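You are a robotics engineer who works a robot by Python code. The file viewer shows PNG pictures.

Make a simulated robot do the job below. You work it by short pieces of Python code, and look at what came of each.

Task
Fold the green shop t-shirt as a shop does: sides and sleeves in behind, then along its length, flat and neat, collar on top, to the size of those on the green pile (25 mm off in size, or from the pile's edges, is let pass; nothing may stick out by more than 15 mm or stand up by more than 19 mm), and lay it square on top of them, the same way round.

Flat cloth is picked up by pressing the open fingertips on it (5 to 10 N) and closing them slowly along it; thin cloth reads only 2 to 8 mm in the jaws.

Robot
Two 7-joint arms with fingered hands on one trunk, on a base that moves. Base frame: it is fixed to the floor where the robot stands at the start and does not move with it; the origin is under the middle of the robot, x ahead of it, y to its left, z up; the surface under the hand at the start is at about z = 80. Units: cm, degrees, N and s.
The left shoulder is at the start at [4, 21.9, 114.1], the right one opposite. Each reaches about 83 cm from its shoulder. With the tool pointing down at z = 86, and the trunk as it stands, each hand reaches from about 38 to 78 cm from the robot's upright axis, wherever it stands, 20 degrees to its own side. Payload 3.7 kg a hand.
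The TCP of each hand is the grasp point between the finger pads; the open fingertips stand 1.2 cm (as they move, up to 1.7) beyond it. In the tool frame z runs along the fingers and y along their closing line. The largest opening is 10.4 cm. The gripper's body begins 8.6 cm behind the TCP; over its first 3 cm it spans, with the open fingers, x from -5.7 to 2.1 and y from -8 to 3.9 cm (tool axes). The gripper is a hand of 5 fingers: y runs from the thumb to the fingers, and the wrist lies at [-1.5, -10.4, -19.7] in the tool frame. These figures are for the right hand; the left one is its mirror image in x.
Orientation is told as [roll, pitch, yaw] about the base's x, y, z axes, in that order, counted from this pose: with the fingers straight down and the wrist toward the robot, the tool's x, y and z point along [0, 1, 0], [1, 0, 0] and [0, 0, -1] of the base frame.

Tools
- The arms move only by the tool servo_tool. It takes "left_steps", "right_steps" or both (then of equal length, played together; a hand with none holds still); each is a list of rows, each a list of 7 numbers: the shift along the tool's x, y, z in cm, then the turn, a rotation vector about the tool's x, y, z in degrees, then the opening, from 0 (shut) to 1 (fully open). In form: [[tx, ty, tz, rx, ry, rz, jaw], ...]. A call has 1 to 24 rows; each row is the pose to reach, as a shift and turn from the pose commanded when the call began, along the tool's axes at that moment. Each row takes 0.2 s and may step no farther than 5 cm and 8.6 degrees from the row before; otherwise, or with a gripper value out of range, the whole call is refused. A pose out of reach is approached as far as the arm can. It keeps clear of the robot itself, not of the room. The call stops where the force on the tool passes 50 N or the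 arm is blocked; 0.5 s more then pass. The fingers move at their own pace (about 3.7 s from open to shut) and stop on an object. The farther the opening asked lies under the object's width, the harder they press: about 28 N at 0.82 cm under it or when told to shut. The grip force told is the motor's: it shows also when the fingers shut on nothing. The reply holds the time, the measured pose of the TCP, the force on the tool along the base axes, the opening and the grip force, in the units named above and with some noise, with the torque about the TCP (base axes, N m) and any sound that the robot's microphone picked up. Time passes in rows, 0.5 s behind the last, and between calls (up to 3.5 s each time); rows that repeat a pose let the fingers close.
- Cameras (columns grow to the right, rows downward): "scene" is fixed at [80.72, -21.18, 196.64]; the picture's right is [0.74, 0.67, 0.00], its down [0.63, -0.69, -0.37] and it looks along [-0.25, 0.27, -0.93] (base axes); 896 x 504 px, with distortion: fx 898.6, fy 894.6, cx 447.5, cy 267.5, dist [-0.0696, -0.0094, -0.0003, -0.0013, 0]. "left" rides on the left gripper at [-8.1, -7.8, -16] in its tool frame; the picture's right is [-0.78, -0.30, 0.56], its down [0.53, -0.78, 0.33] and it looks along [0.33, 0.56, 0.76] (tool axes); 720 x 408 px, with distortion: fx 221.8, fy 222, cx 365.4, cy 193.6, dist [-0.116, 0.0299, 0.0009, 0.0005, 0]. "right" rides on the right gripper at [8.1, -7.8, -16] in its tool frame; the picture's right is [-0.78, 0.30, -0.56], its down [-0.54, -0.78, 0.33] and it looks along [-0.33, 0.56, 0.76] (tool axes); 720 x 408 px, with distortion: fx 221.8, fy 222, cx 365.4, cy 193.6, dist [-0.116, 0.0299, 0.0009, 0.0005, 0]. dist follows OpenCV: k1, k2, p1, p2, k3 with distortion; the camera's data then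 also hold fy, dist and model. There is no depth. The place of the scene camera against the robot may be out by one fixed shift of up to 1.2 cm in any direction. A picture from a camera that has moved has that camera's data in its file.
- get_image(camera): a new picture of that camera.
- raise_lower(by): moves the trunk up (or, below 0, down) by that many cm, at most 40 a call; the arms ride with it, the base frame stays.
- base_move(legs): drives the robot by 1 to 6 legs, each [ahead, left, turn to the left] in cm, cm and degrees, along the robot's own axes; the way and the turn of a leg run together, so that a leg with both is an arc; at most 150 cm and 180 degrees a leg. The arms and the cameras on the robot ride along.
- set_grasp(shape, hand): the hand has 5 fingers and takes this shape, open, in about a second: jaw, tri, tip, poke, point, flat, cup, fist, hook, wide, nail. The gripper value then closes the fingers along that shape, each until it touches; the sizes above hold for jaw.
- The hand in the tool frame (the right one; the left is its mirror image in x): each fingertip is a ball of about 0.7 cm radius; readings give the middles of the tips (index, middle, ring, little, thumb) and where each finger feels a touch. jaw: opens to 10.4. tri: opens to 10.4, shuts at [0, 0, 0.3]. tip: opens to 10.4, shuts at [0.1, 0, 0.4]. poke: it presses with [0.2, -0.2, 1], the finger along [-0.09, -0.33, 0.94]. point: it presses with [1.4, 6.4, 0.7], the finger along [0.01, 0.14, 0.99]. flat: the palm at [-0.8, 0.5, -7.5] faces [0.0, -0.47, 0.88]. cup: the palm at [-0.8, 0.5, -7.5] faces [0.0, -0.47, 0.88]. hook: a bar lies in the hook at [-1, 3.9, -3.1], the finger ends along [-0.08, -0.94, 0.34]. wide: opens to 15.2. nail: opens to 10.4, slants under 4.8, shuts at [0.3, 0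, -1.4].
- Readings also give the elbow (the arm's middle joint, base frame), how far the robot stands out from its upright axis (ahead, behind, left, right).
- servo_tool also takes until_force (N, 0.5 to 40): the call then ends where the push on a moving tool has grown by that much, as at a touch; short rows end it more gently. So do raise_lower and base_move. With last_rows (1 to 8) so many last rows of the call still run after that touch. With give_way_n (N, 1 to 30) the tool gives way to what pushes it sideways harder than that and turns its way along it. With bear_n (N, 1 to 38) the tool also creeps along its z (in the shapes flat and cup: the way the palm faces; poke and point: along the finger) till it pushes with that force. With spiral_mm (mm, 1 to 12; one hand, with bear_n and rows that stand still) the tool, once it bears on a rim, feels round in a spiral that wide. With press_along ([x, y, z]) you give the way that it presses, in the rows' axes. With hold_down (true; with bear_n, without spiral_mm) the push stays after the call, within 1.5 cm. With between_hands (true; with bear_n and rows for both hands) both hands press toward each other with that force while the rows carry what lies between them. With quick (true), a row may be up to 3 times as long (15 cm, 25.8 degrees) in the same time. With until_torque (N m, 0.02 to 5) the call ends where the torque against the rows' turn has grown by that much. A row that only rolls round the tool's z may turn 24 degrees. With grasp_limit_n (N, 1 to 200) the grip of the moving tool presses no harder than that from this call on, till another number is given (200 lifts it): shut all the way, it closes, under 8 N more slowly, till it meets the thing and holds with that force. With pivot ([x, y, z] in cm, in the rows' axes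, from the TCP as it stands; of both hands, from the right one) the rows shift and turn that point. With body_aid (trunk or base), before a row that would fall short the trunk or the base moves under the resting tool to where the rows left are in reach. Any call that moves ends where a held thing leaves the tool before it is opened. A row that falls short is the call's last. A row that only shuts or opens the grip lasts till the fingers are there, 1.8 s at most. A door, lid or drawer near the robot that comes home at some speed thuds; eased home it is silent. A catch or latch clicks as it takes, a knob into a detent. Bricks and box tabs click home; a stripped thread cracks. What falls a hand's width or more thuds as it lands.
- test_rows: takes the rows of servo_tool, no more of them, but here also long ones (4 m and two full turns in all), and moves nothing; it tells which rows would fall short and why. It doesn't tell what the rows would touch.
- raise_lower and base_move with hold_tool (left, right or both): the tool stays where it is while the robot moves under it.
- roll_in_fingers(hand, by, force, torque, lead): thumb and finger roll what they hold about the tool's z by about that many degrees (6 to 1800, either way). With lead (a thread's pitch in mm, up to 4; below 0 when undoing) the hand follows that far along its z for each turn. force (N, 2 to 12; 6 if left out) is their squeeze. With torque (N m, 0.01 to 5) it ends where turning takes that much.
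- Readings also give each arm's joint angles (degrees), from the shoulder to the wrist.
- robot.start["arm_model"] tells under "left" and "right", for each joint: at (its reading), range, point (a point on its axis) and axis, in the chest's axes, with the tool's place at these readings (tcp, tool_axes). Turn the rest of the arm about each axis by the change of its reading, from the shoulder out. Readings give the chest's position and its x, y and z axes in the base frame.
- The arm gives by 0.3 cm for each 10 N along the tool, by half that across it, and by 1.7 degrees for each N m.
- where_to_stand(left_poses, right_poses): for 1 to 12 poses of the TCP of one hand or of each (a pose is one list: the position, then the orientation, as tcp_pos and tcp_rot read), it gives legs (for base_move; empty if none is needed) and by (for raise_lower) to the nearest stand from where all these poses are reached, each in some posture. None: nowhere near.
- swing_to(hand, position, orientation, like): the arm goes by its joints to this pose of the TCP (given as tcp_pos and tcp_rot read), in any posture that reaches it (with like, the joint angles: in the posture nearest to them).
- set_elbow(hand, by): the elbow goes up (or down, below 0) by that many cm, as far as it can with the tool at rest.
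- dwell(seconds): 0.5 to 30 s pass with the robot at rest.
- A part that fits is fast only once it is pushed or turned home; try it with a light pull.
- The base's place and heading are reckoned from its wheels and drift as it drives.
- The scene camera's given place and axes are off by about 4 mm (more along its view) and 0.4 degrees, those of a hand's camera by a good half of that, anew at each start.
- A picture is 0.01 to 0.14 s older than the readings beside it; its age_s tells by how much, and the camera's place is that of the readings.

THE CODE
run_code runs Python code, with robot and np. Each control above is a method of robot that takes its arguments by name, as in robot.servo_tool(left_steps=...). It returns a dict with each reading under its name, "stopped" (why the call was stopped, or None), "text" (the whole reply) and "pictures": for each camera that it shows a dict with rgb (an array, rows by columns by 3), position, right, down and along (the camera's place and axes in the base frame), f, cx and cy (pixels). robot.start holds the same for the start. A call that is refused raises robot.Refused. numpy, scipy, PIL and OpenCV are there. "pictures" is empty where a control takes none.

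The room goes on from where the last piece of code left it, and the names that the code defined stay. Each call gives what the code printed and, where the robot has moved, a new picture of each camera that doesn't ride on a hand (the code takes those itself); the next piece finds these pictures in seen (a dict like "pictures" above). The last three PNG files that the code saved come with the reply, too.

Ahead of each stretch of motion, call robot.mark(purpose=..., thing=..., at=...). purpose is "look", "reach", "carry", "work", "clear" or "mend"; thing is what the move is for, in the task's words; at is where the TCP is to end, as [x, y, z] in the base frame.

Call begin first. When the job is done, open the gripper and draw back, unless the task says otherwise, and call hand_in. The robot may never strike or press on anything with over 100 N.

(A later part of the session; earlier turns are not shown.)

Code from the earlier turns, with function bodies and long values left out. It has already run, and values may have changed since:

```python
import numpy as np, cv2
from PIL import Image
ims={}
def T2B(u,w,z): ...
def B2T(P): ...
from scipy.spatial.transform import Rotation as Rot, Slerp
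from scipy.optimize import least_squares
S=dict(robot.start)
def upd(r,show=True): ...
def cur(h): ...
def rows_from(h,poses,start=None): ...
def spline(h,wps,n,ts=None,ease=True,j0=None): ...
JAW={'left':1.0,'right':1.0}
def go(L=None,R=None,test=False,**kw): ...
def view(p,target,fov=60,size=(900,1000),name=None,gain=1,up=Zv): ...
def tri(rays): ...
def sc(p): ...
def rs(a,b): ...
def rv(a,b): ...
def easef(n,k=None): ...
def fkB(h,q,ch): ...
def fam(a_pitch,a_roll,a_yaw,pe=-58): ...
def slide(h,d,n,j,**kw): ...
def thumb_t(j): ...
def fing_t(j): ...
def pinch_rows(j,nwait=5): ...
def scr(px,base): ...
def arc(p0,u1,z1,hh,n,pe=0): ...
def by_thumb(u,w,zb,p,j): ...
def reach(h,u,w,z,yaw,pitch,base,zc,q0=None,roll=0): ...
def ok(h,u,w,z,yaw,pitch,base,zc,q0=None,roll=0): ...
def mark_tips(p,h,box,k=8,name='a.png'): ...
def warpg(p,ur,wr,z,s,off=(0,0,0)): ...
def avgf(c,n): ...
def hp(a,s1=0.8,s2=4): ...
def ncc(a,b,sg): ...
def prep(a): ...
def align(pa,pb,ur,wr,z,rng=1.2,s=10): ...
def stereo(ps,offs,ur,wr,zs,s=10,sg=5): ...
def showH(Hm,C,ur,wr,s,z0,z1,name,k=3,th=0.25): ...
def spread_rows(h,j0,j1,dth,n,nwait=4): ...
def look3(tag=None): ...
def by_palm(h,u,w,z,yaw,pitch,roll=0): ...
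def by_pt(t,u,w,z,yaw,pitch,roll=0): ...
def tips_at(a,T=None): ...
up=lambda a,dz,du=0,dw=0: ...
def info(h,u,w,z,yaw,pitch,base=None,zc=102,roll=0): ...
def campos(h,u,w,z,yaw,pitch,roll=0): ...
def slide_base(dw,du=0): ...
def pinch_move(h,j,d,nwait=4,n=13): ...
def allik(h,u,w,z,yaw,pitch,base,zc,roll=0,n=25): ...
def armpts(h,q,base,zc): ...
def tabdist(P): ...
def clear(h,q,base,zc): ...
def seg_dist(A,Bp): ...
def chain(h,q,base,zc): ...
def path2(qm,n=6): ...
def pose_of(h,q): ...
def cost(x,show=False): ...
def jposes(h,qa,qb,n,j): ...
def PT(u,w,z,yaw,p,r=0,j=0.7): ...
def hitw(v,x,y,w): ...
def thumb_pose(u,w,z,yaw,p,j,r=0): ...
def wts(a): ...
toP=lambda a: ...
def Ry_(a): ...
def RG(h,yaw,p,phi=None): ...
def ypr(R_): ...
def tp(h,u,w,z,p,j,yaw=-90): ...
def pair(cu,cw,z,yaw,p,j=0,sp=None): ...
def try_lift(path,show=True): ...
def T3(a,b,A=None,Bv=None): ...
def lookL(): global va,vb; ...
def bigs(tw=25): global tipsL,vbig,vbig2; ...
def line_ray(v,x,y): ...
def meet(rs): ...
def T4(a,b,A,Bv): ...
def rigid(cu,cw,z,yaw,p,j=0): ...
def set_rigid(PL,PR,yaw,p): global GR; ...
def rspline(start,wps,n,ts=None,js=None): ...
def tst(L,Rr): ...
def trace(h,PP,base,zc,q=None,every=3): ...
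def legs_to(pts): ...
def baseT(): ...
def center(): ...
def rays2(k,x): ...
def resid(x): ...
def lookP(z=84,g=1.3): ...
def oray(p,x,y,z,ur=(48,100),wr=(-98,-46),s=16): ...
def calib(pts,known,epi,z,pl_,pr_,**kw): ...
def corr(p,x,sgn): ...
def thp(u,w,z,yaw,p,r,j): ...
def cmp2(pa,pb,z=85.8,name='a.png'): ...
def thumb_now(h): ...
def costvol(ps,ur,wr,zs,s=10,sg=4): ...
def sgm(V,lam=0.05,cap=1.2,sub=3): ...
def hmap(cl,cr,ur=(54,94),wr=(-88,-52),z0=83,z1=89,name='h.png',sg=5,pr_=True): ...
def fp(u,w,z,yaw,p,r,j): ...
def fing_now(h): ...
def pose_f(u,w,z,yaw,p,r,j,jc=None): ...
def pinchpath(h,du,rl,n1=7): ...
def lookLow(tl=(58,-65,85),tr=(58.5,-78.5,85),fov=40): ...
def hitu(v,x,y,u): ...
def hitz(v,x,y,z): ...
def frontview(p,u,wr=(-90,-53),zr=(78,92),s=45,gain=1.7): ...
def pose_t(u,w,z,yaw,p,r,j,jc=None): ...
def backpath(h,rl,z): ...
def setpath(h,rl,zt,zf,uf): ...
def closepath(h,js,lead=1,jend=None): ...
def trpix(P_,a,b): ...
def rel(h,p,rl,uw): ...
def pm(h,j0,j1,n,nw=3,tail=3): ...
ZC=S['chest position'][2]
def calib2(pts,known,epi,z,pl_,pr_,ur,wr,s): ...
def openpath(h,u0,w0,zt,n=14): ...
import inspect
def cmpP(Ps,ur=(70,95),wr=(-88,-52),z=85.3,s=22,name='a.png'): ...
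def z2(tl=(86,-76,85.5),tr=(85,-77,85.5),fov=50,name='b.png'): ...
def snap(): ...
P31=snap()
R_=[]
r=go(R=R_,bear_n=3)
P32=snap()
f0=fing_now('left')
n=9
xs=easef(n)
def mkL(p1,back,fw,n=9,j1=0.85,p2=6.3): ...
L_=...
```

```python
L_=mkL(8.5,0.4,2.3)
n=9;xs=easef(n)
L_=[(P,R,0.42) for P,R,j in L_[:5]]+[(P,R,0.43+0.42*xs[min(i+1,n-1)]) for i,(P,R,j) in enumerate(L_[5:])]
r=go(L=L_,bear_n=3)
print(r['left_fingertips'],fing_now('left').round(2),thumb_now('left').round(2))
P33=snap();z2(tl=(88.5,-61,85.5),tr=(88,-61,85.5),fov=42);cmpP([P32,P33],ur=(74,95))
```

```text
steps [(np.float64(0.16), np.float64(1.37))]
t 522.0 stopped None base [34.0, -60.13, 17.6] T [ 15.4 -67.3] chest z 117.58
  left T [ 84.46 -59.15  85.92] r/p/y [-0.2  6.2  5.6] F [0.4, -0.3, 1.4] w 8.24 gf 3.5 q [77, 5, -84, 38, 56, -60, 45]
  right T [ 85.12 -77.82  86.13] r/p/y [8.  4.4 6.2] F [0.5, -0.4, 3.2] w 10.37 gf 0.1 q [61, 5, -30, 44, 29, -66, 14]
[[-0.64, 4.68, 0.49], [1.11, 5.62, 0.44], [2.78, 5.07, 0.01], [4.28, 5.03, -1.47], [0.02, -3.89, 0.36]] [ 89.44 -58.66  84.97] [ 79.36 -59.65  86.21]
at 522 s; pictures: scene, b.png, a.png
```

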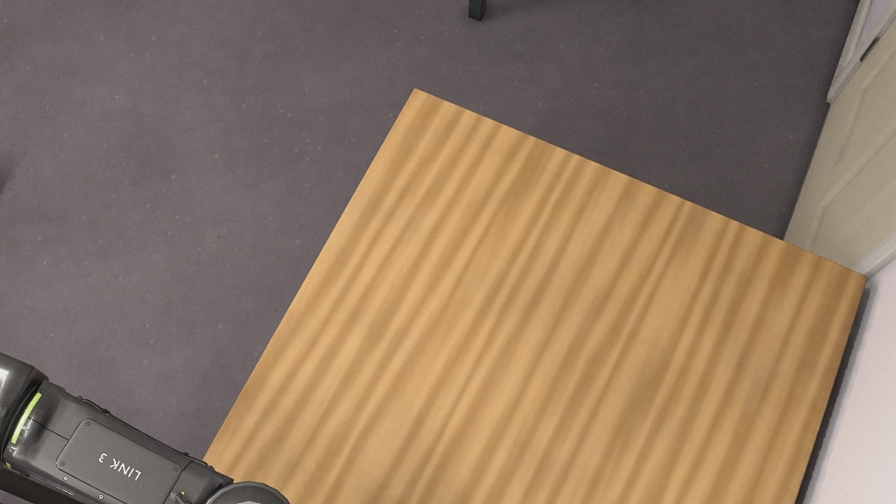

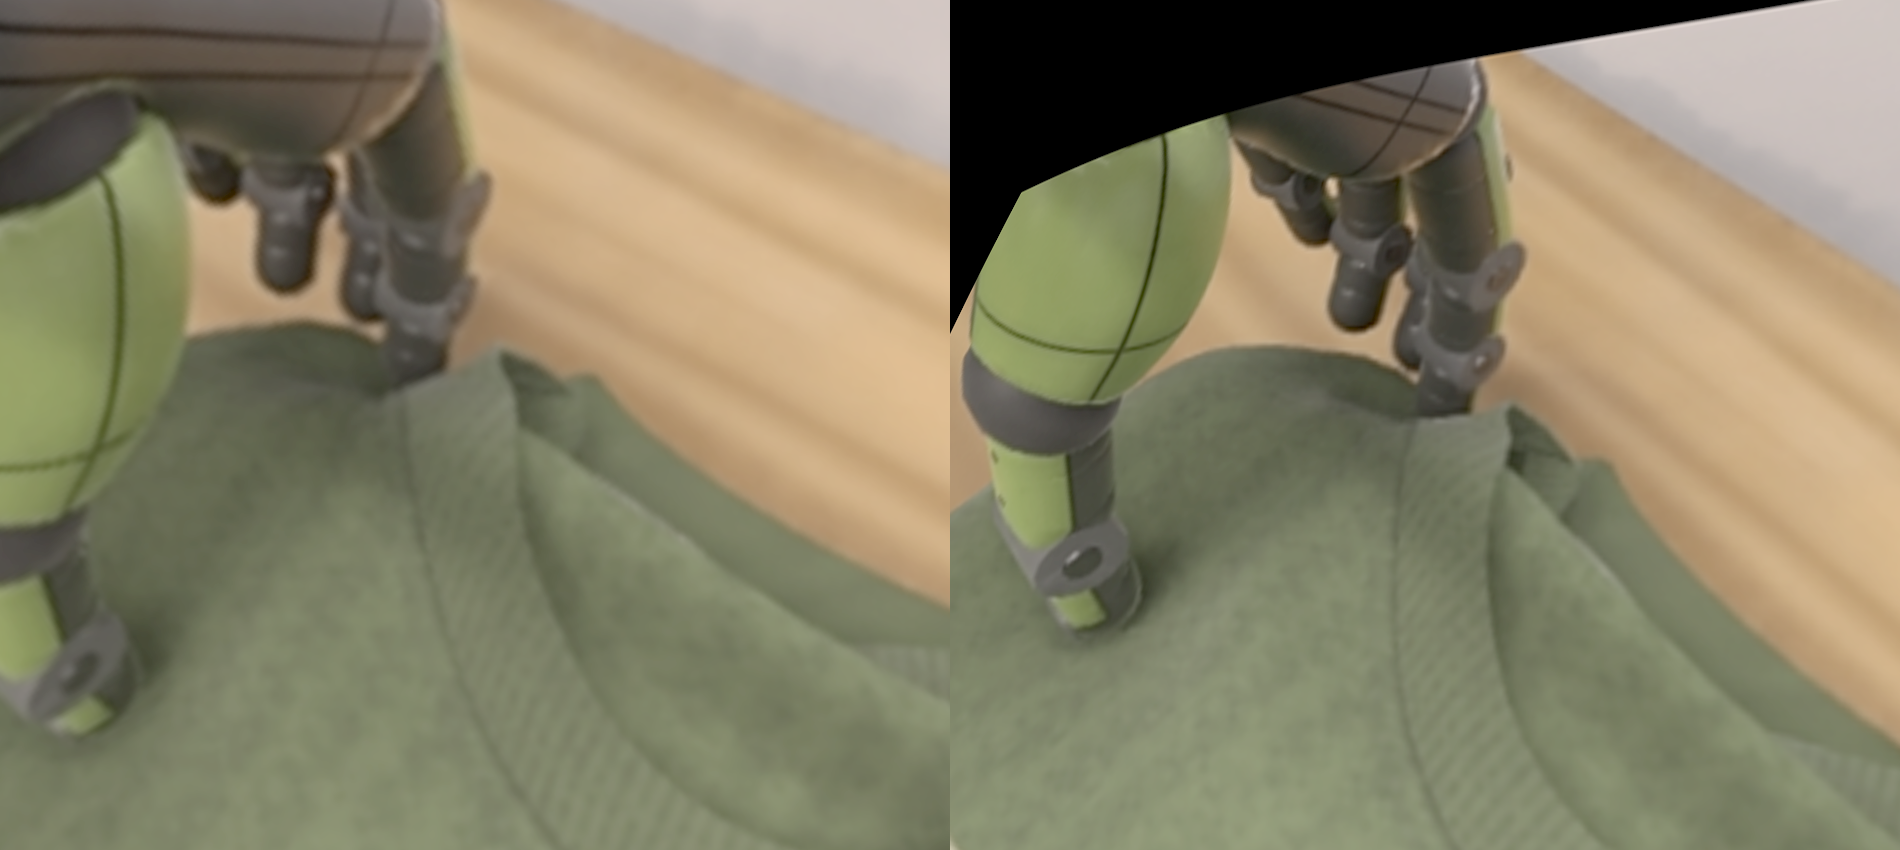

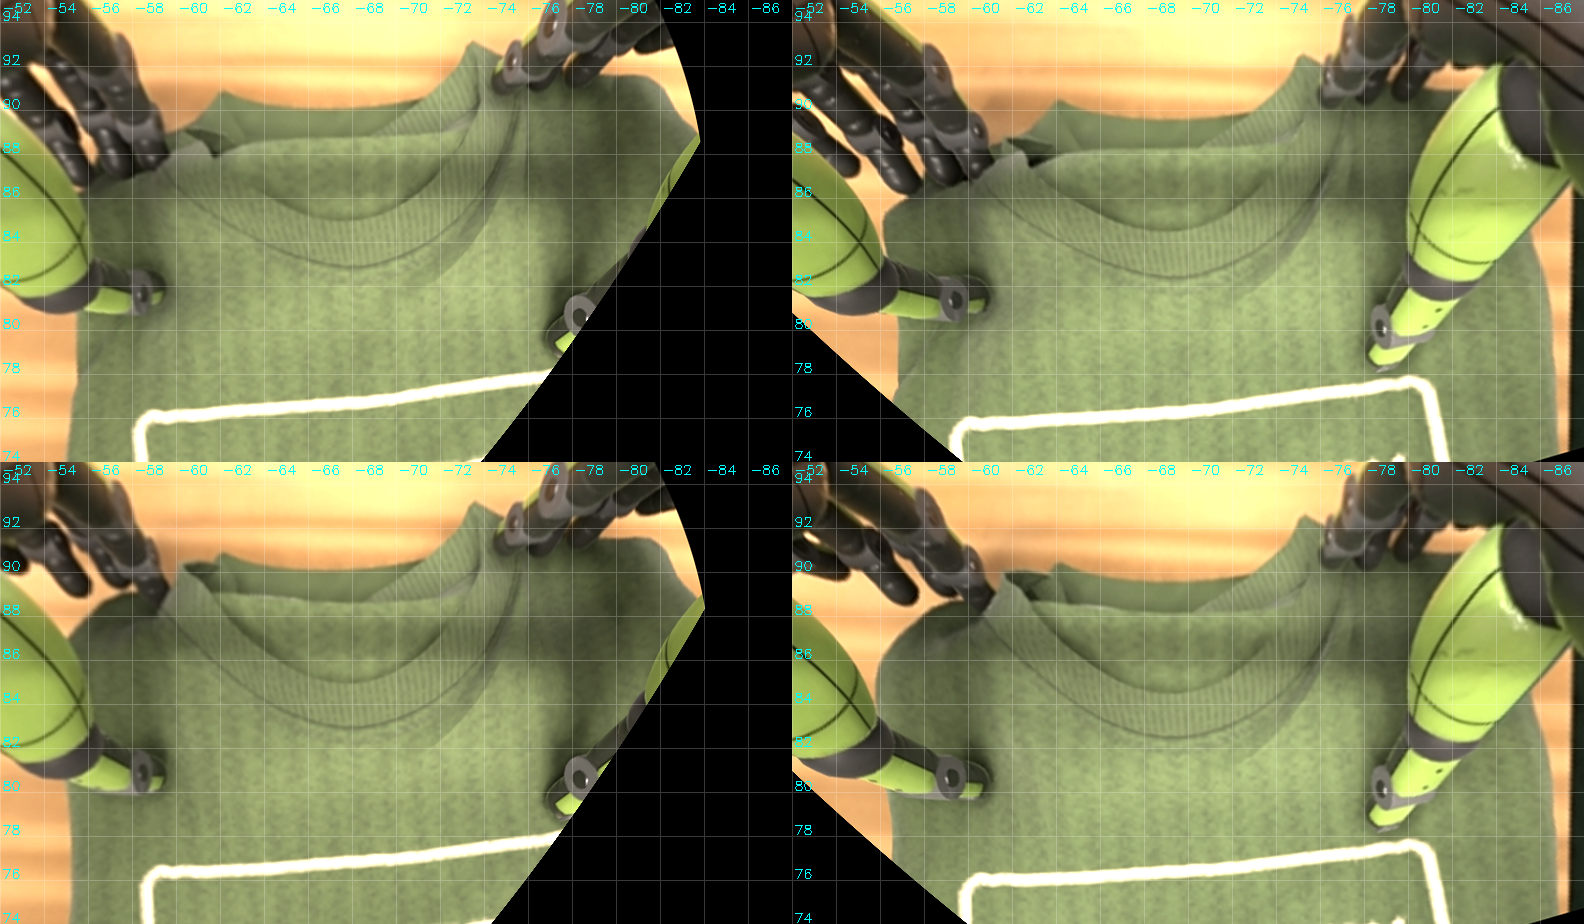

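```python
va=view(ims['left'],T2B(89.5,-61,85.5),fov=22,size=(950,850),gain=1.5)
vb=view(ims['right'],T2B(89.3,-61.5,85.5),fov=19,size=(950,850),gain=1.5)
def enh(im):
    g=im.astype(np.float32);lo,hi=np.percentile(g[...,1],[2,75]);return np.clip((g-lo)/(hi-lo)*220+10,0,255).astype(np.uint8)
Image.fromarray(np.hstack([enh(va['rgb']),enh(vb['rgb'])])).save('b.png')
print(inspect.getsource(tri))
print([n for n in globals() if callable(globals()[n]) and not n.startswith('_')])
```

```text
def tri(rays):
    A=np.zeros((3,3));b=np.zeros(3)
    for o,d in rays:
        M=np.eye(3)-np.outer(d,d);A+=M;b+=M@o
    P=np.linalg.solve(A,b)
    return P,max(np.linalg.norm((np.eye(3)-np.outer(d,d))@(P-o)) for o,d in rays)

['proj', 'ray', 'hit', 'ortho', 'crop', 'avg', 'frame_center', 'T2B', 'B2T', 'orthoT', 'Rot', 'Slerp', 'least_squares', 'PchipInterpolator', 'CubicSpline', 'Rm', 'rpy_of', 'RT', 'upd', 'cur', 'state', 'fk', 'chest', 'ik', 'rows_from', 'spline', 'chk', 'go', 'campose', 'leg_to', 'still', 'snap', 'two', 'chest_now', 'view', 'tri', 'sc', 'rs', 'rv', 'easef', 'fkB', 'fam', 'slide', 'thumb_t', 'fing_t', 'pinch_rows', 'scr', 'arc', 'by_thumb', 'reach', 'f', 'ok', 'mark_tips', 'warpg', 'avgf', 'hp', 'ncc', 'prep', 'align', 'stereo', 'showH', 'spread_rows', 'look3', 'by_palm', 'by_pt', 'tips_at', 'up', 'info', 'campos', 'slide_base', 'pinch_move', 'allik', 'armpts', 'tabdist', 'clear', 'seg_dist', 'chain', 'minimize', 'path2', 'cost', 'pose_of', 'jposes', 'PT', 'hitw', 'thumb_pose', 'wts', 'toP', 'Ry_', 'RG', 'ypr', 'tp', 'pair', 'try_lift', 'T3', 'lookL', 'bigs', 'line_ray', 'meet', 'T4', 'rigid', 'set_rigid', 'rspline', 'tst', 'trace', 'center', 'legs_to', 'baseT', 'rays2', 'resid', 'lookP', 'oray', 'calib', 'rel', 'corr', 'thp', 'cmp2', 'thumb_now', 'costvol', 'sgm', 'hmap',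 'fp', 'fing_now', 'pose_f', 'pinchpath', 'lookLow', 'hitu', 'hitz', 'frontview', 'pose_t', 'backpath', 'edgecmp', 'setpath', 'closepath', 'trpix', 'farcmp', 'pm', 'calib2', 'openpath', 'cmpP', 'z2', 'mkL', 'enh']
at 522 s; pictures: b.png
```

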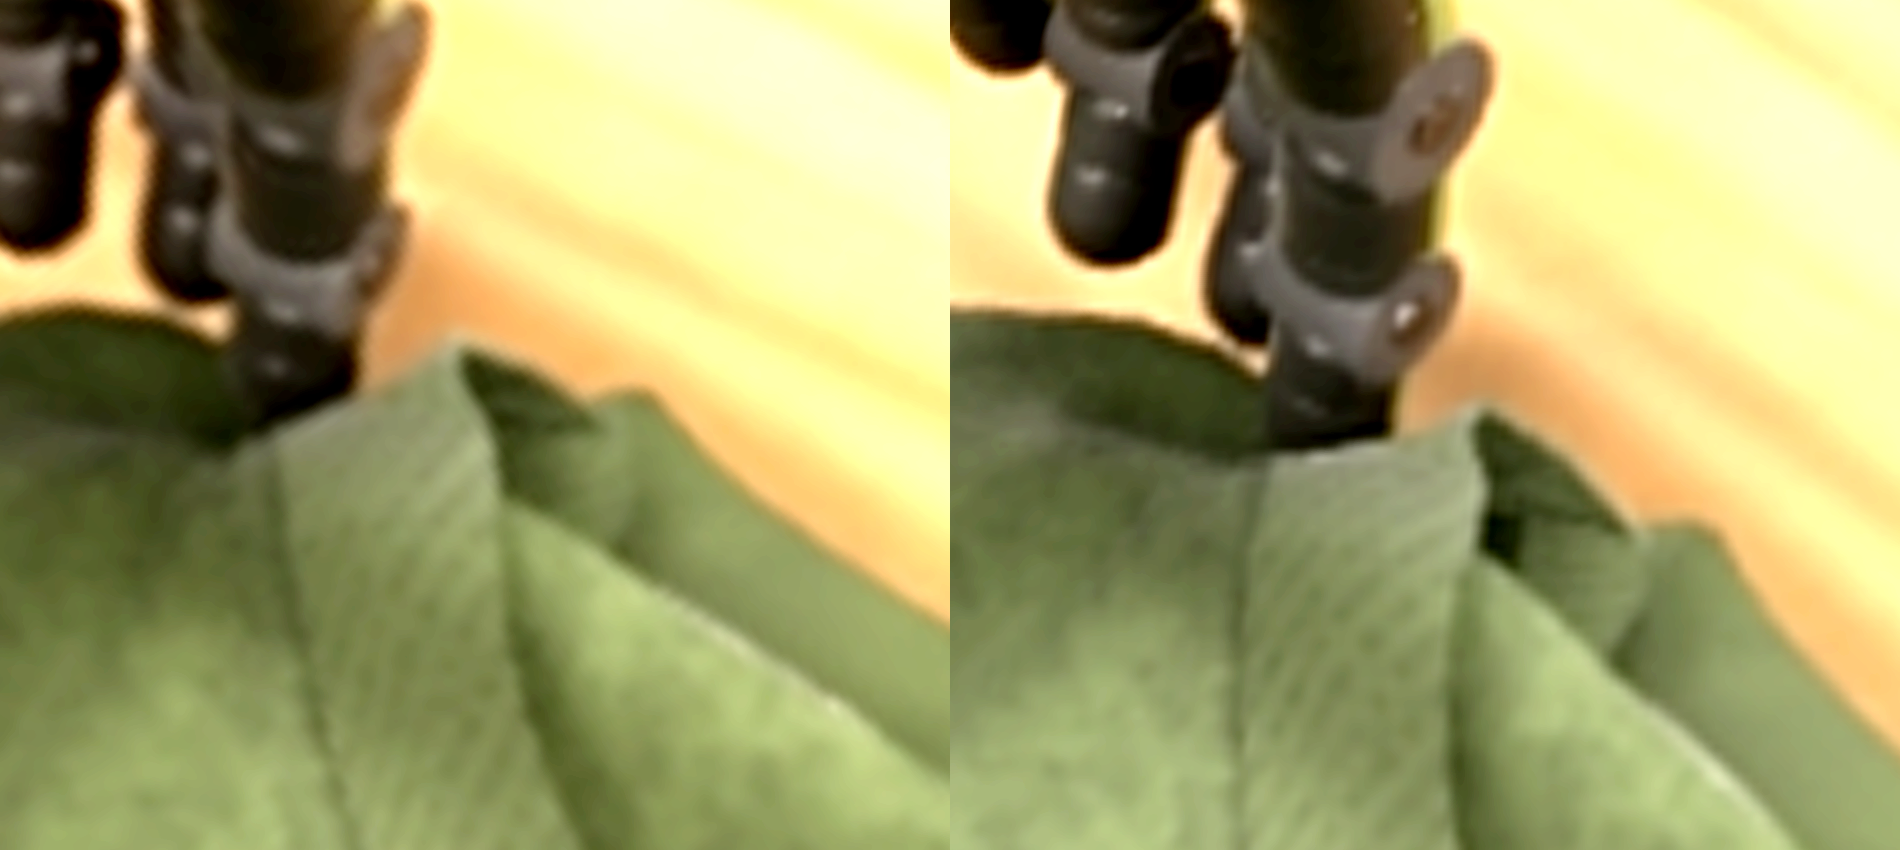

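```python
def vray(v,x,y):
    d=v['along']*v['f']+v['right']*(x-v['cx'])+v['down']*(y-v['cy']);return d/np.linalg.norm(d)
def calib3(pts,known,epi,va,vb,x0=np.array([0.45,0.4,0.62,0.1,0.28,-0.16]),off=950):
    def rs(k,x):
        a,b=pts[k];Rc=Rot.from_rotvec(x[:3],degrees=True).as_matrix()
        return [(va['position']-x[3:],Rc.T@vray(va,*a)),(vb['position']+x[3:],Rc@vray(vb,b[0]-off,b[1]))]
    def res_(x):
        out=list((x[:3]-x0[:3])/0.3)+list((x[3:]-x0[3:])/0.15)
        for k,zz in known.items():
            P_,e=tri(rs(k,x));out+=[(P_[2]-zz)/0.2,e/0.08]
        for k in epi: out.append(tri(rs(k,x))[1]/0.05)
        return np.array(out)
    so=least_squares(res_,x0+1e-3);print(so.x.round(2))
    for k in pts: P_,e=tri(rs(k,so.x));print('  ',k,B2T(P_).round(1),round(e,2))
    return so.x
pts={'piletip':((645,392),(1700,522)),'tip':((460,350),(1480,410)),'kink':((495,440),(1485,490)),'bb':((598,425),(1640,535)),'corner':((272,435),(1272,455)),'ring':((38,200),(1110,212))}
x=calib3(pts,{'piletip':83,'ring':85.37},['tip','bb'],va,vb)
P_,R_=cur('left')
for t in S['left_fingertips']: print(B2T(P_+R_@np.array(t)).round(2))
cl=corr(ims['left'],x,-1);cr=corr(ims['right'],x,1)
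Hm,C=hmap(cl,cr,ur=(72,96),sg=4,pr_=False)
```

```text
[ 0.69  0.25  0.65  0.2   0.43 -0.13]
   piletip [ 92.2 -62.1  82.9] 0.03
   tip [ 89.8 -61.2  85.7] 0.0
   kink [ 88.9 -62.1  86.1] 0.02
   bb [ 91.3 -62.   83.4] 0.01
   corner [ 88.1 -60.2  85.7] 0.01
   ring [ 89.3 -56.3  85.4] 0.02
[ 89.1  -59.33  84.93]
[ 89.87 -57.5   84.87]
[ 89.21 -55.89  85.35]
[ 89.18 -54.38  86.82]
[ 80.57 -59.51  85.98]
at 522 s; pictures: h.png
```

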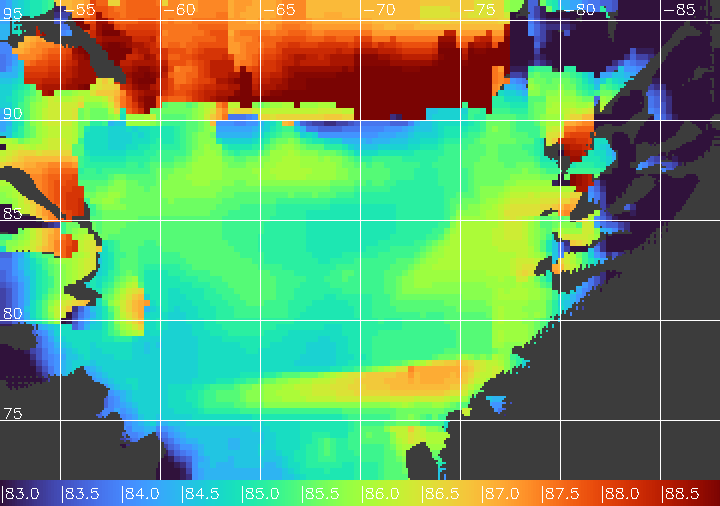

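```python
robot.mark(purpose='work',thing='collar band of the green t-shirt, smoothed flat',at=[*map(float,T2B(85.3,-79.1,86.1))])
rows=slide('right',(0.2,-1.4,0),6,1.0)
print(robot.test_rows(right_steps=rows)['text'][:100])
r=upd(robot.servo_tool(right_steps=rows,bear_n=3))
P34=snap();z2(tl=(89,-72,85.5),tr=(89,-66,85.5),fov=50);cmpP([P33,P34],ur=(72,95),wr=(-90,-52))
```

```text
every row is in reach
right fingertips at the last pose, as now bent (base frame): [[109.3, -48.7, 8
t 523.7 stopped None base [33.99, -60.13, 17.6] T [ 15.4 -67.3] chest z 117.57
  left T [ 84.43 -59.12  85.91] r/p/y [-0.2  6.2  5.6] F [0.1, -0.2, 0.9] w 7.7 gf 1.1 q [77, 5, -84, 38, 56, -60, 45]
  right T [ 85.29 -78.96  86.15] r/p/y [8.1 4.4 6.5] F [-1.3, 1.5, 3.6] w 10.37 gf 0.1 q [61, 6, -30, 44, 30, -65, 12]
at 524 s; pictures: scene, b.png, a.png
```

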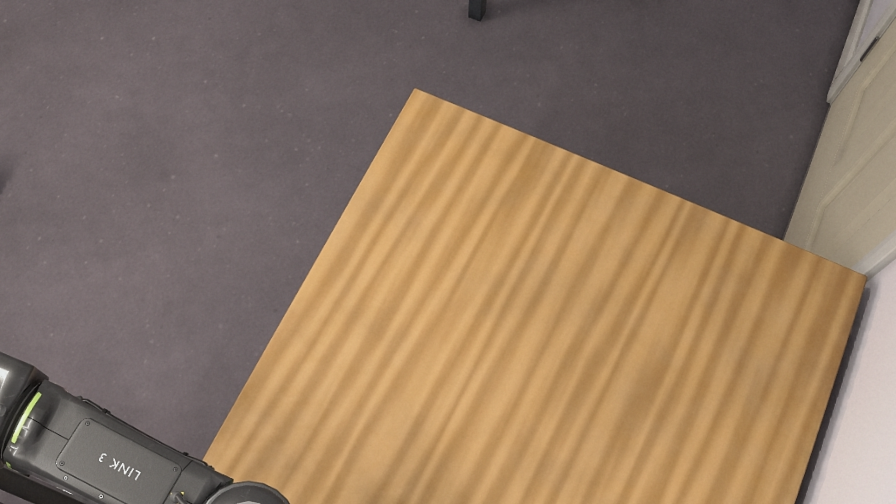

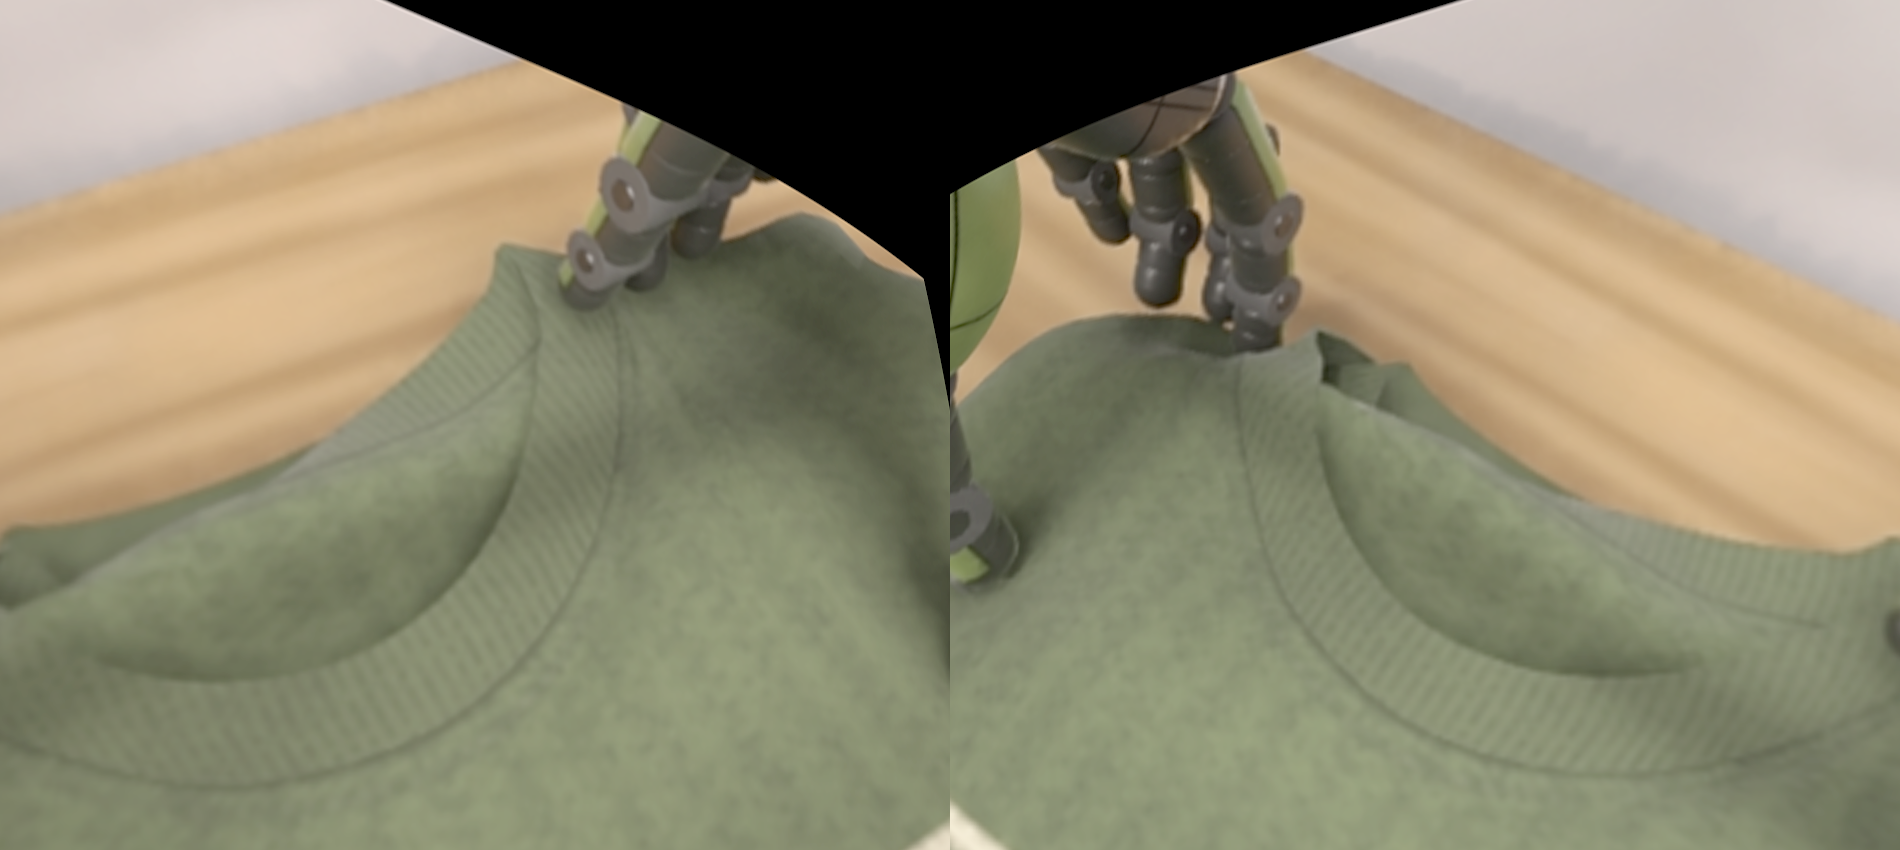

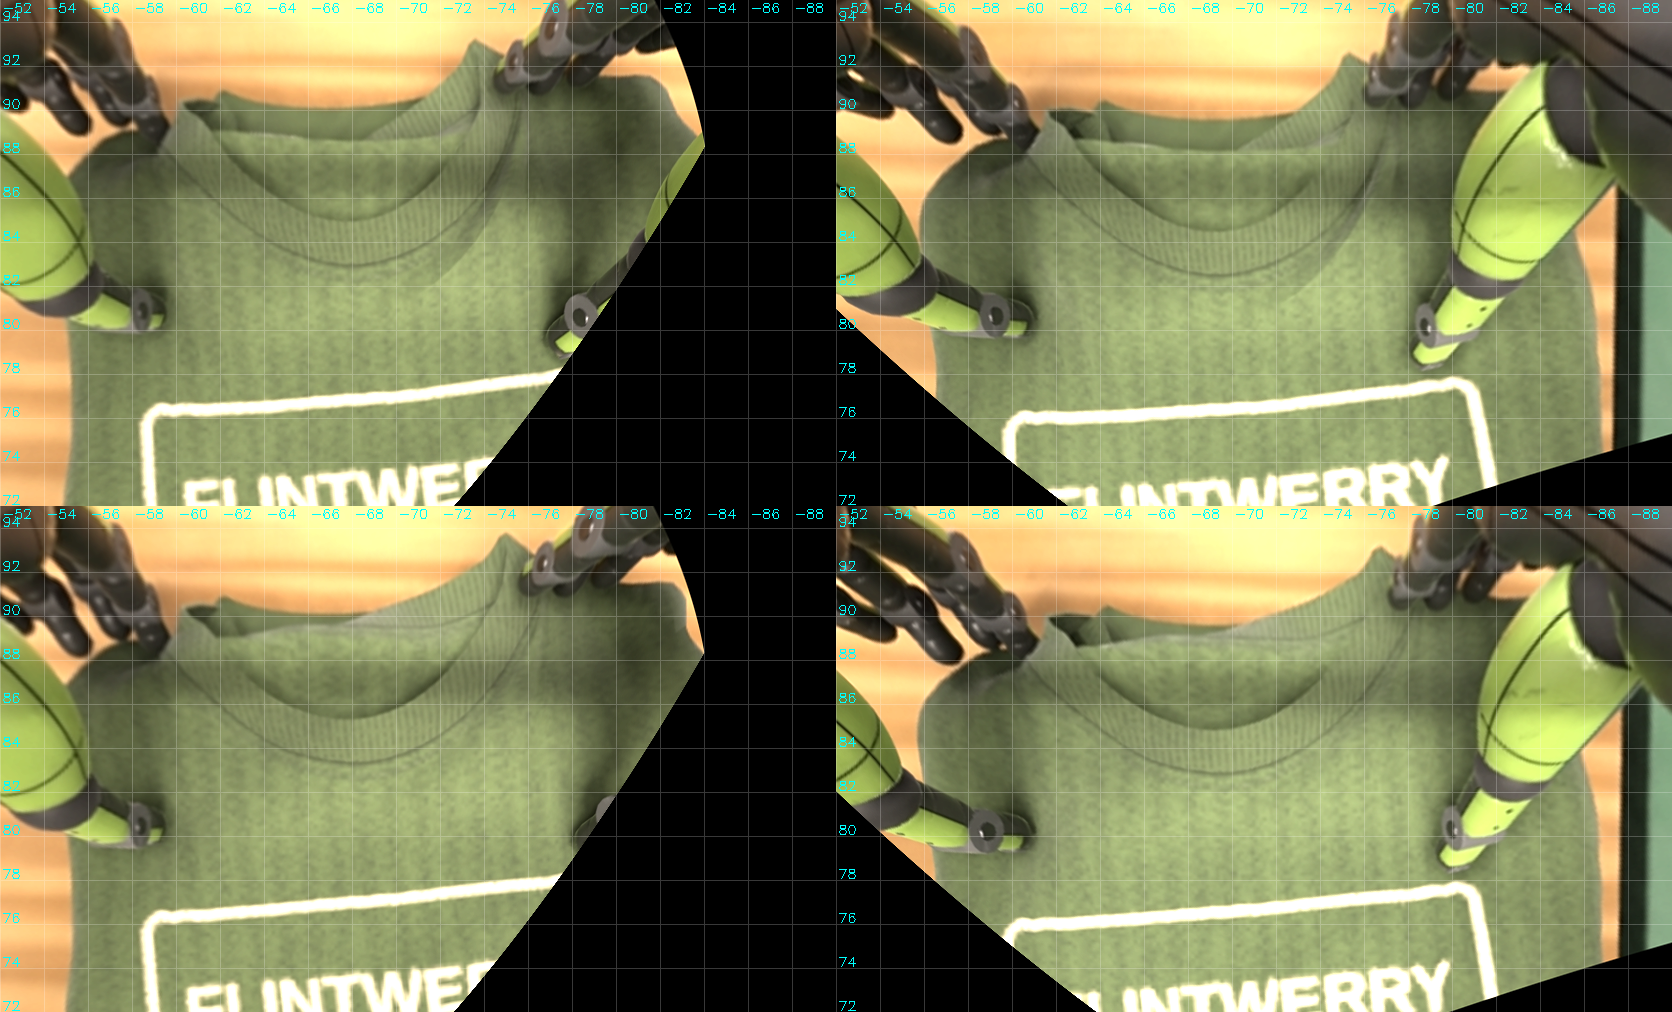

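```python
P_,R_=cur('left')
for t in S['left_fingertips']: print(B2T(P_+R_@np.array(t)).round(2))
for zc in (ZC,ZC-6):
  for (u,w,yaw,p) in [(90.2,-63.5,0,5),(90.2,-63.5,-10,5),(91.2,-63.5,-10,4),(91.2,-63.5,-20,4),(89,-63.5,0,6)]:
    a=fp(u,w,85.0,yaw,p,0,1.0);print(zc,u,yaw,p,np.round(a[:3],1),info('left',*a[:5],zc=zc),campos('left',*a[:6]).round(1))
print(campos('right',63.5,-86,96,6,-5),campos('left',61,-57.5,96,6,-5))
```

```text
[ 88.78 -59.29  85.01]
[ 89.35 -57.55  84.95]
[ 88.4  -55.98  85.43]
[ 88.51 -54.46  86.68]
[ 80.13 -59.53  86.1 ]
117.63 90.2 0 5 [ 84.4 -63.5  85.9] [77, -3, -83, 30, 57, -56, 40] e0.00 el[50, -48, 111] d59.9 [ 78.  -71.6 102.5]
117.63 90.2 -10 5 [ 84.5 -62.5  85.9] [76, 0, -81, 32, 62, -54, 26] e0.00 el[50, -46, 110] d59.7 [ 76.8 -69.4 102.5]
117.63 91.2 -10 4 [ 85.5 -62.5  85.8] [76, -2, -80, 26, 63, -51, 22] e0.00 el[50, -48, 111] d60.3 [ 77.5 -69.3 102.3]
117.63 91.2 -20 4 [ 85.7 -61.5  85.8] [76, -2, -74, 21, 69, -50, 2] e0.00 el[50, -48, 111] d60.7 [ 76.7 -66.8 102.3]
117.63 89 0 6 [ 83.2 -63.5  86. ] [77, 0, -84, 37, 57, -59, 43] e0.00 el[50, -47, 111] d59.1 [ 77.1 -71.6 102.7]
111.63 90.2 0 5 [ 84.4 -63.5  85.9] [82, 0, -82, 37, 59, -63, 41] e0.00 el[51, -47, 108] d59.1 [ 78.  -71.6 102.5]
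111.63 90.2 -10 5 [ 84.5 -62.5  85.9] [81, 3, -80, 39, 63, -60, 28] e0.00 el[51, -45, 107] d58.9 [ 76.8 -69.4 102.5]
111.63 91.2 -10 4 [ 85.5 -62.5  85.8] [81, 1, -79, 34, 63, -58, 25] e0.00 el[51, -46, 107] d59.5 [ 77.5 -69.3 102.3]
111.63 91.2 -20 4 [ 85.7 -61.5  85.8] [81, 2, -75, 31, 69, -57, 8] e0.00 el[51, -46, 107] d59.9 [ 76.7 -66.8 102.3]
111.63 89 0 6 [ 83.2 -63.5  86. ] [82, 3, -82, 43, 59, -65, 43] e0.00 el[51, -45, 108] d58.3 [ 77.1 -71.6 102.7]
[ 53.53871471 -78.90235621 111.25930038] [ 52.73207581 -66.51361091 111.25930038]
at 524 s; pictures: none, as the robot has not moved
```

```python
JAW['left']=0.74
n=14
L_=spline('left',[fp(88.7,-58.7,86.6,5,6,0,0.8),fp(89.6,-60.5,87.6,0,5,0,0.92),fp(90.3,-63,87.2,-7,4.5,0,1.0),fp(90.3,-63.4,86.0,-8,4.5,0,1.0)],n,ts=[0.22,0.5,0.8,1])
R_=spline('right',[[85.0,-79.2,88.2,6,4,8,1.0],[81,-82,91.5,6,1,5,1.0],[76,-84.5,93,6,-2,2,0.9]],n,ts=[0.22,0.6,1])
tst(L_,R_)
for a,b in zip(L_,R_):
    ca=a[0]+a[1]@np.array([-8.1,-7.8,-16]);cb=b[0]+b[1]@np.array([8.1,-7.8,-16]);print(np.linalg.norm(ca-cb).round(1),end=' ')
L2=[pose_f(90.3,-63.4,84.8,-8,4.5,0,1.0),pose_f(91.3,-63.3,84.8,-8,3.5,0,1.0)]
print(robot.test_rows(left_steps=rows_from('left',L2))['text'][:400])
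```

```text
['every row is in reach']
6.4 6.4 6.4 6.6 7.0 7.4 8.2 9.1 9.9 10.9 12.0 13.2 13.9 14.1 every row is in reach
left fingertips at the last pose, as now bent (base frame): [[104.2, -35.4, 84.8], [104.8, -33.6, 84.8], [103.5, -32.0, 85.2], [103.6, -30.5, 86.5], [95.6, -36.1, 85.4]]
at 524 s; pictures: scene
```

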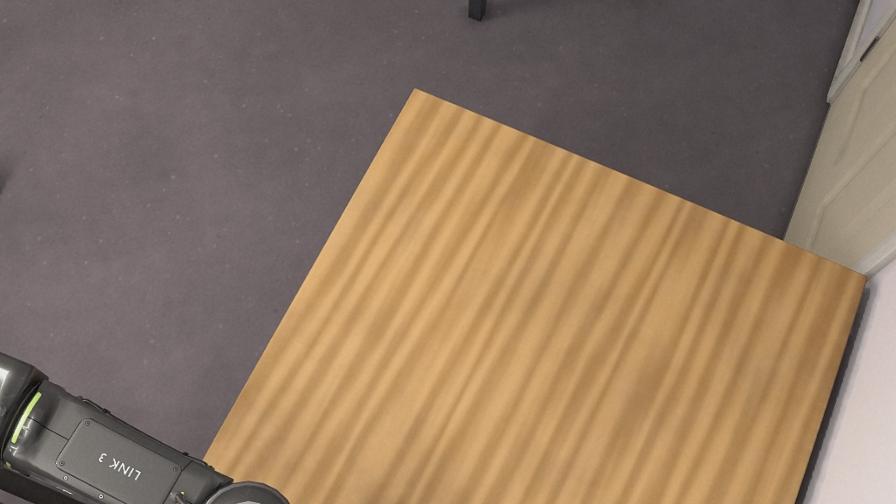

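```python
L_=spline('left',[fp(88.7,-58.7,86.6,5,6,0,0.8),fp(89.4,-60.8,87.7,0,5.5,0,0.92),fp(90.0,-63.6,87.3,-7,6,0,1.0),fp(90.0,-64.0,86.2,-8,6.3,0,1.0)],n,ts=[0.22,0.5,0.8,1])
L2=[pose_f(89.9,-64,84.7,-8,6.5,0,1.0),pose_f(90.9,-63.9,84.7,-8,5.8,0,1.0)]
print(robot.test_rows(left_steps=rows_from('left',L2))['text'][:200])
if tst(L_,R_):
    robot.mark(purpose='work',thing='collar band of the green t-shirt, smoothed flat',at=[*map(float,L_[-1][0])])
    r=go(L_,R_)
    P35=snap();z2(tl=(89,-64,85.5),tr=(89,-64,85.5),fov=36);cmpP([P34,P35],ur=(70,95),wr=(-90,-52))
```

```text
every row is in reach
left fingertips at the last pose, as now bent (base frame): [[104.0, -36.1, 84.8], [104.6, -34.3, 84.7], [103.4, -32.7, 85.2], [103.5, -31.2, 86.5], [95.4, -36.8, 85.7]]
['every row is in reach']
steps [(np.float64(0.79), np.float64(2.55)), (np.float64(1.66), np.float64(1.26))]
t 528.2 stopped None base [33.99, -60.13, 17.6] T [ 15.4 -67.3] chest z 117.55
  left T [ 84.26 -63.1   87.21] r/p/y [ 0.4  6.3 -7.5] F [0.4, -0.6, -0.2] w 10.01 gf 0.0 q [78, 1, -81, 34, 60, -58, 30]
  right T [ 75.97 -84.74  92.91] r/p/y [ 1.8 -1.4  5.5] F [0.2, 0.0, 0.1] w 9.39 gf 0.0 q [46, 22, -28, 92, 27, -86, 23]
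at 528 s; pictures: scene, b.png, a.png
```

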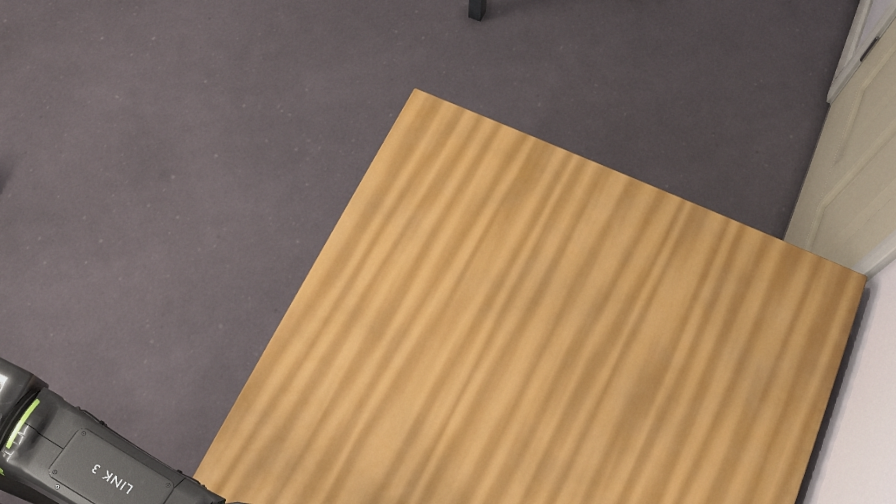

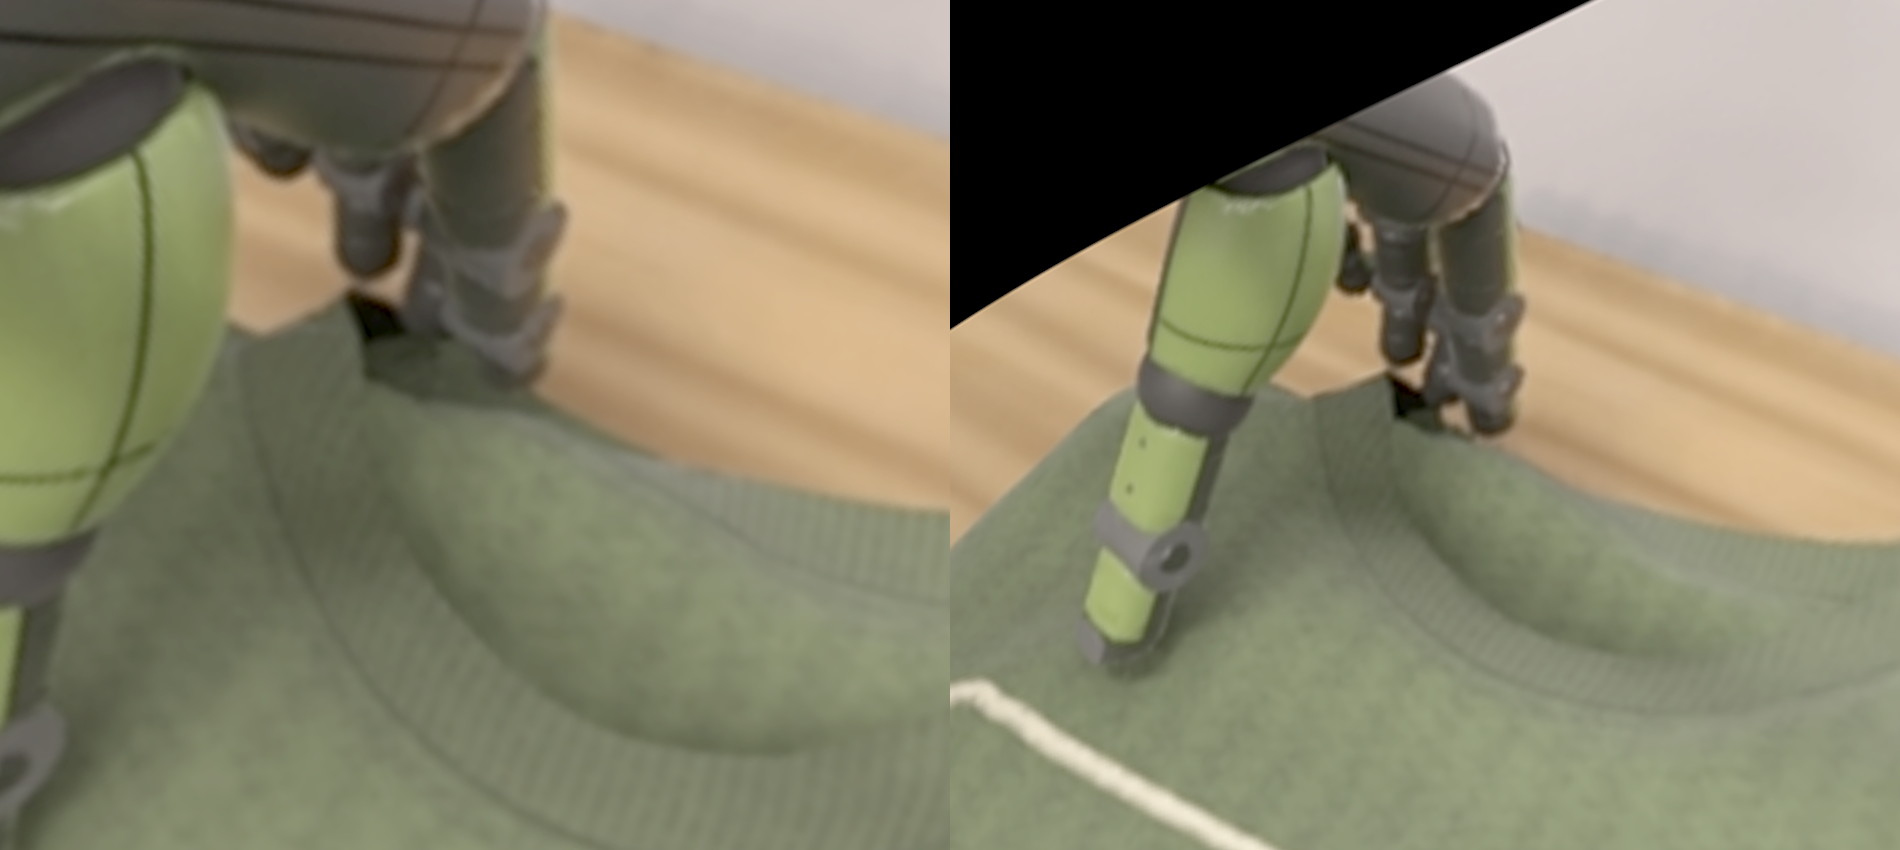

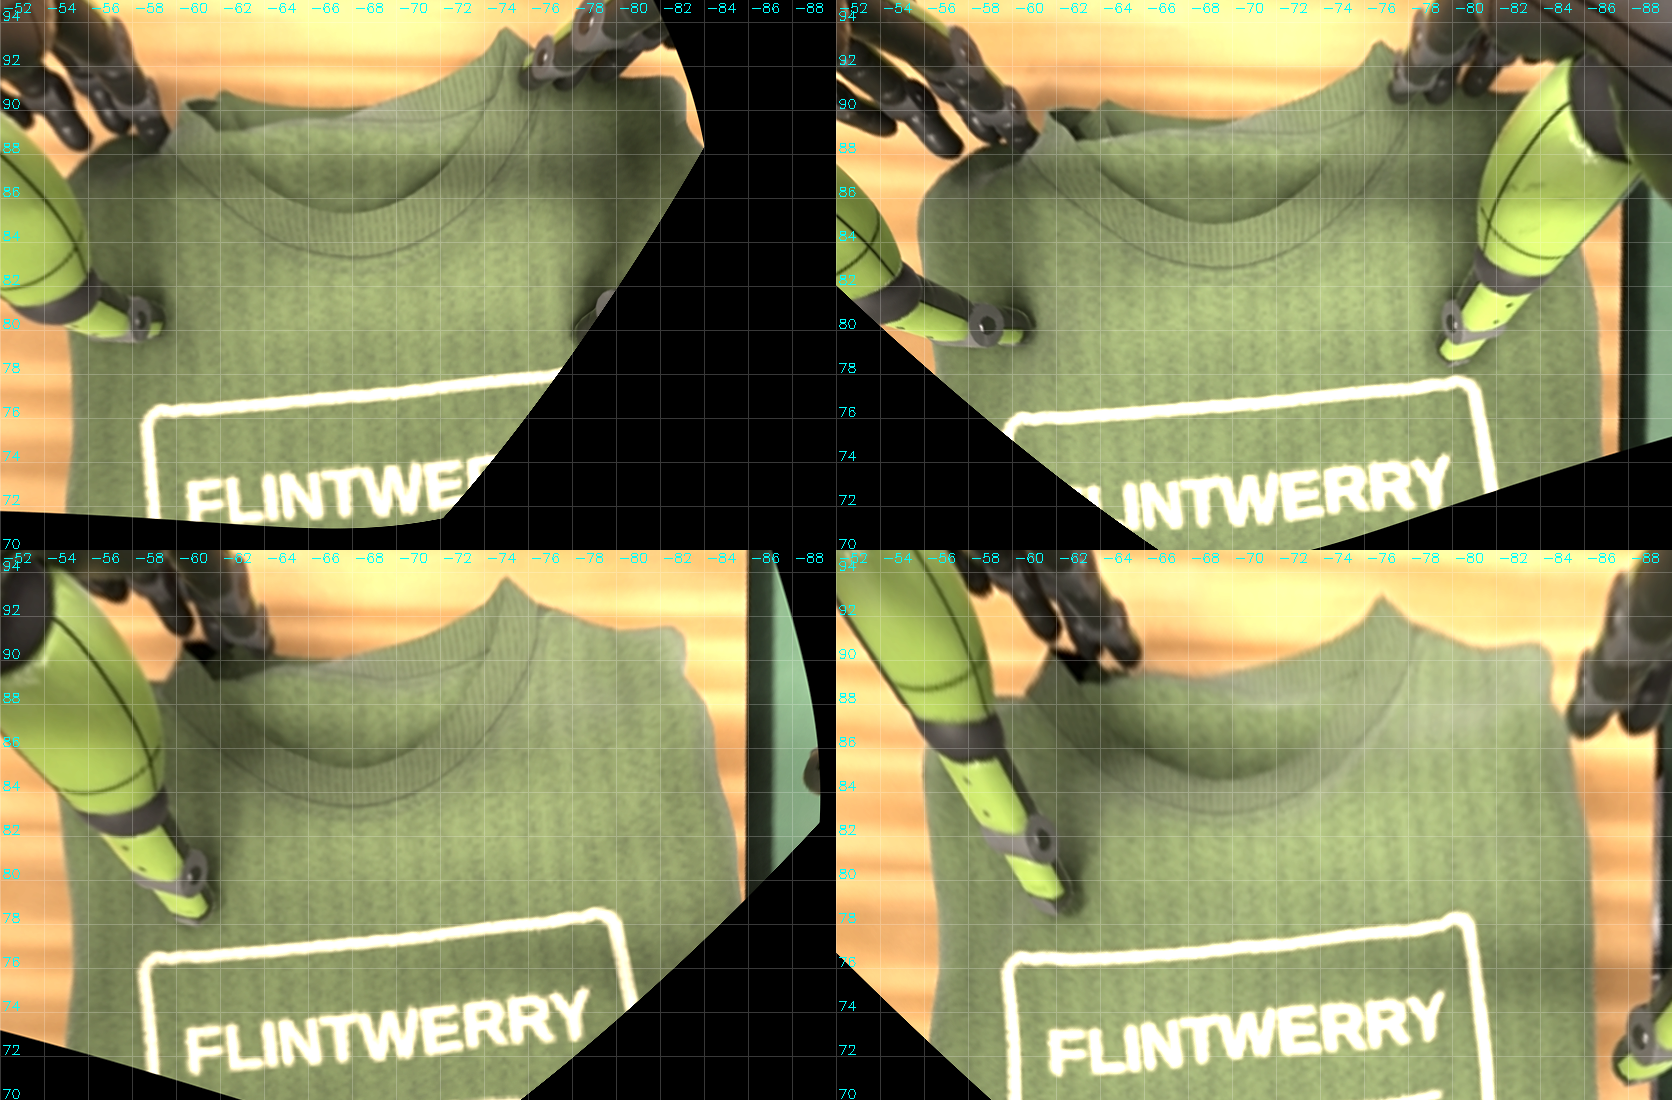

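```python
L_=[pose_f(89.9,-64,z,-8,6.5,0,1.0) for z in (85.8,85.4,85.05,84.75,84.5)]
r=go(L=L_,until_force=2.5)
P_,R_=cur('left')
for t in S['left_fingertips']: print(B2T(P_+R_@np.array(t)).round(2))
P36=snap();z2(tl=(89,-64,85.5),tr=(89,-64,85.5),fov=30)
```

```text
steps [(np.float64(0.4), np.float64(0.64))]
t 529.8 stopped stopped in row 5 (left hand): the force on the tool changed by as much as was asked; the commanded pose now lies on the row's line, as far along as the tool got base [33.99, -60.13, 17.6] T [ 15.4 -67.3] chest z 117.55
  left T [ 84.24 -63.34  86.05] r/p/y [-0.3  6.5 -8.1] F [0.6, -0.5, 0.2] w 10.04 gf 0.1 q [77, 0, -80, 32, 61, -56, 28]
  right T [ 75.98 -84.74  92.91] r/p/y [ 1.8 -1.4  5.5] F [0.2, -0.3, 0.2] w 9.39 gf 0.1 q [46, 22, -28, 92, 27, -86, 23]
[ 89.65 -64.76  84.98]
[ 90.14 -63.14  85.  ]
[ 90.37 -61.41  85.29]
[ 90.4  -59.91  87.1 ]
[ 78.36 -62.53  86.5 ]
at 530 s; pictures: scene, b.png
```

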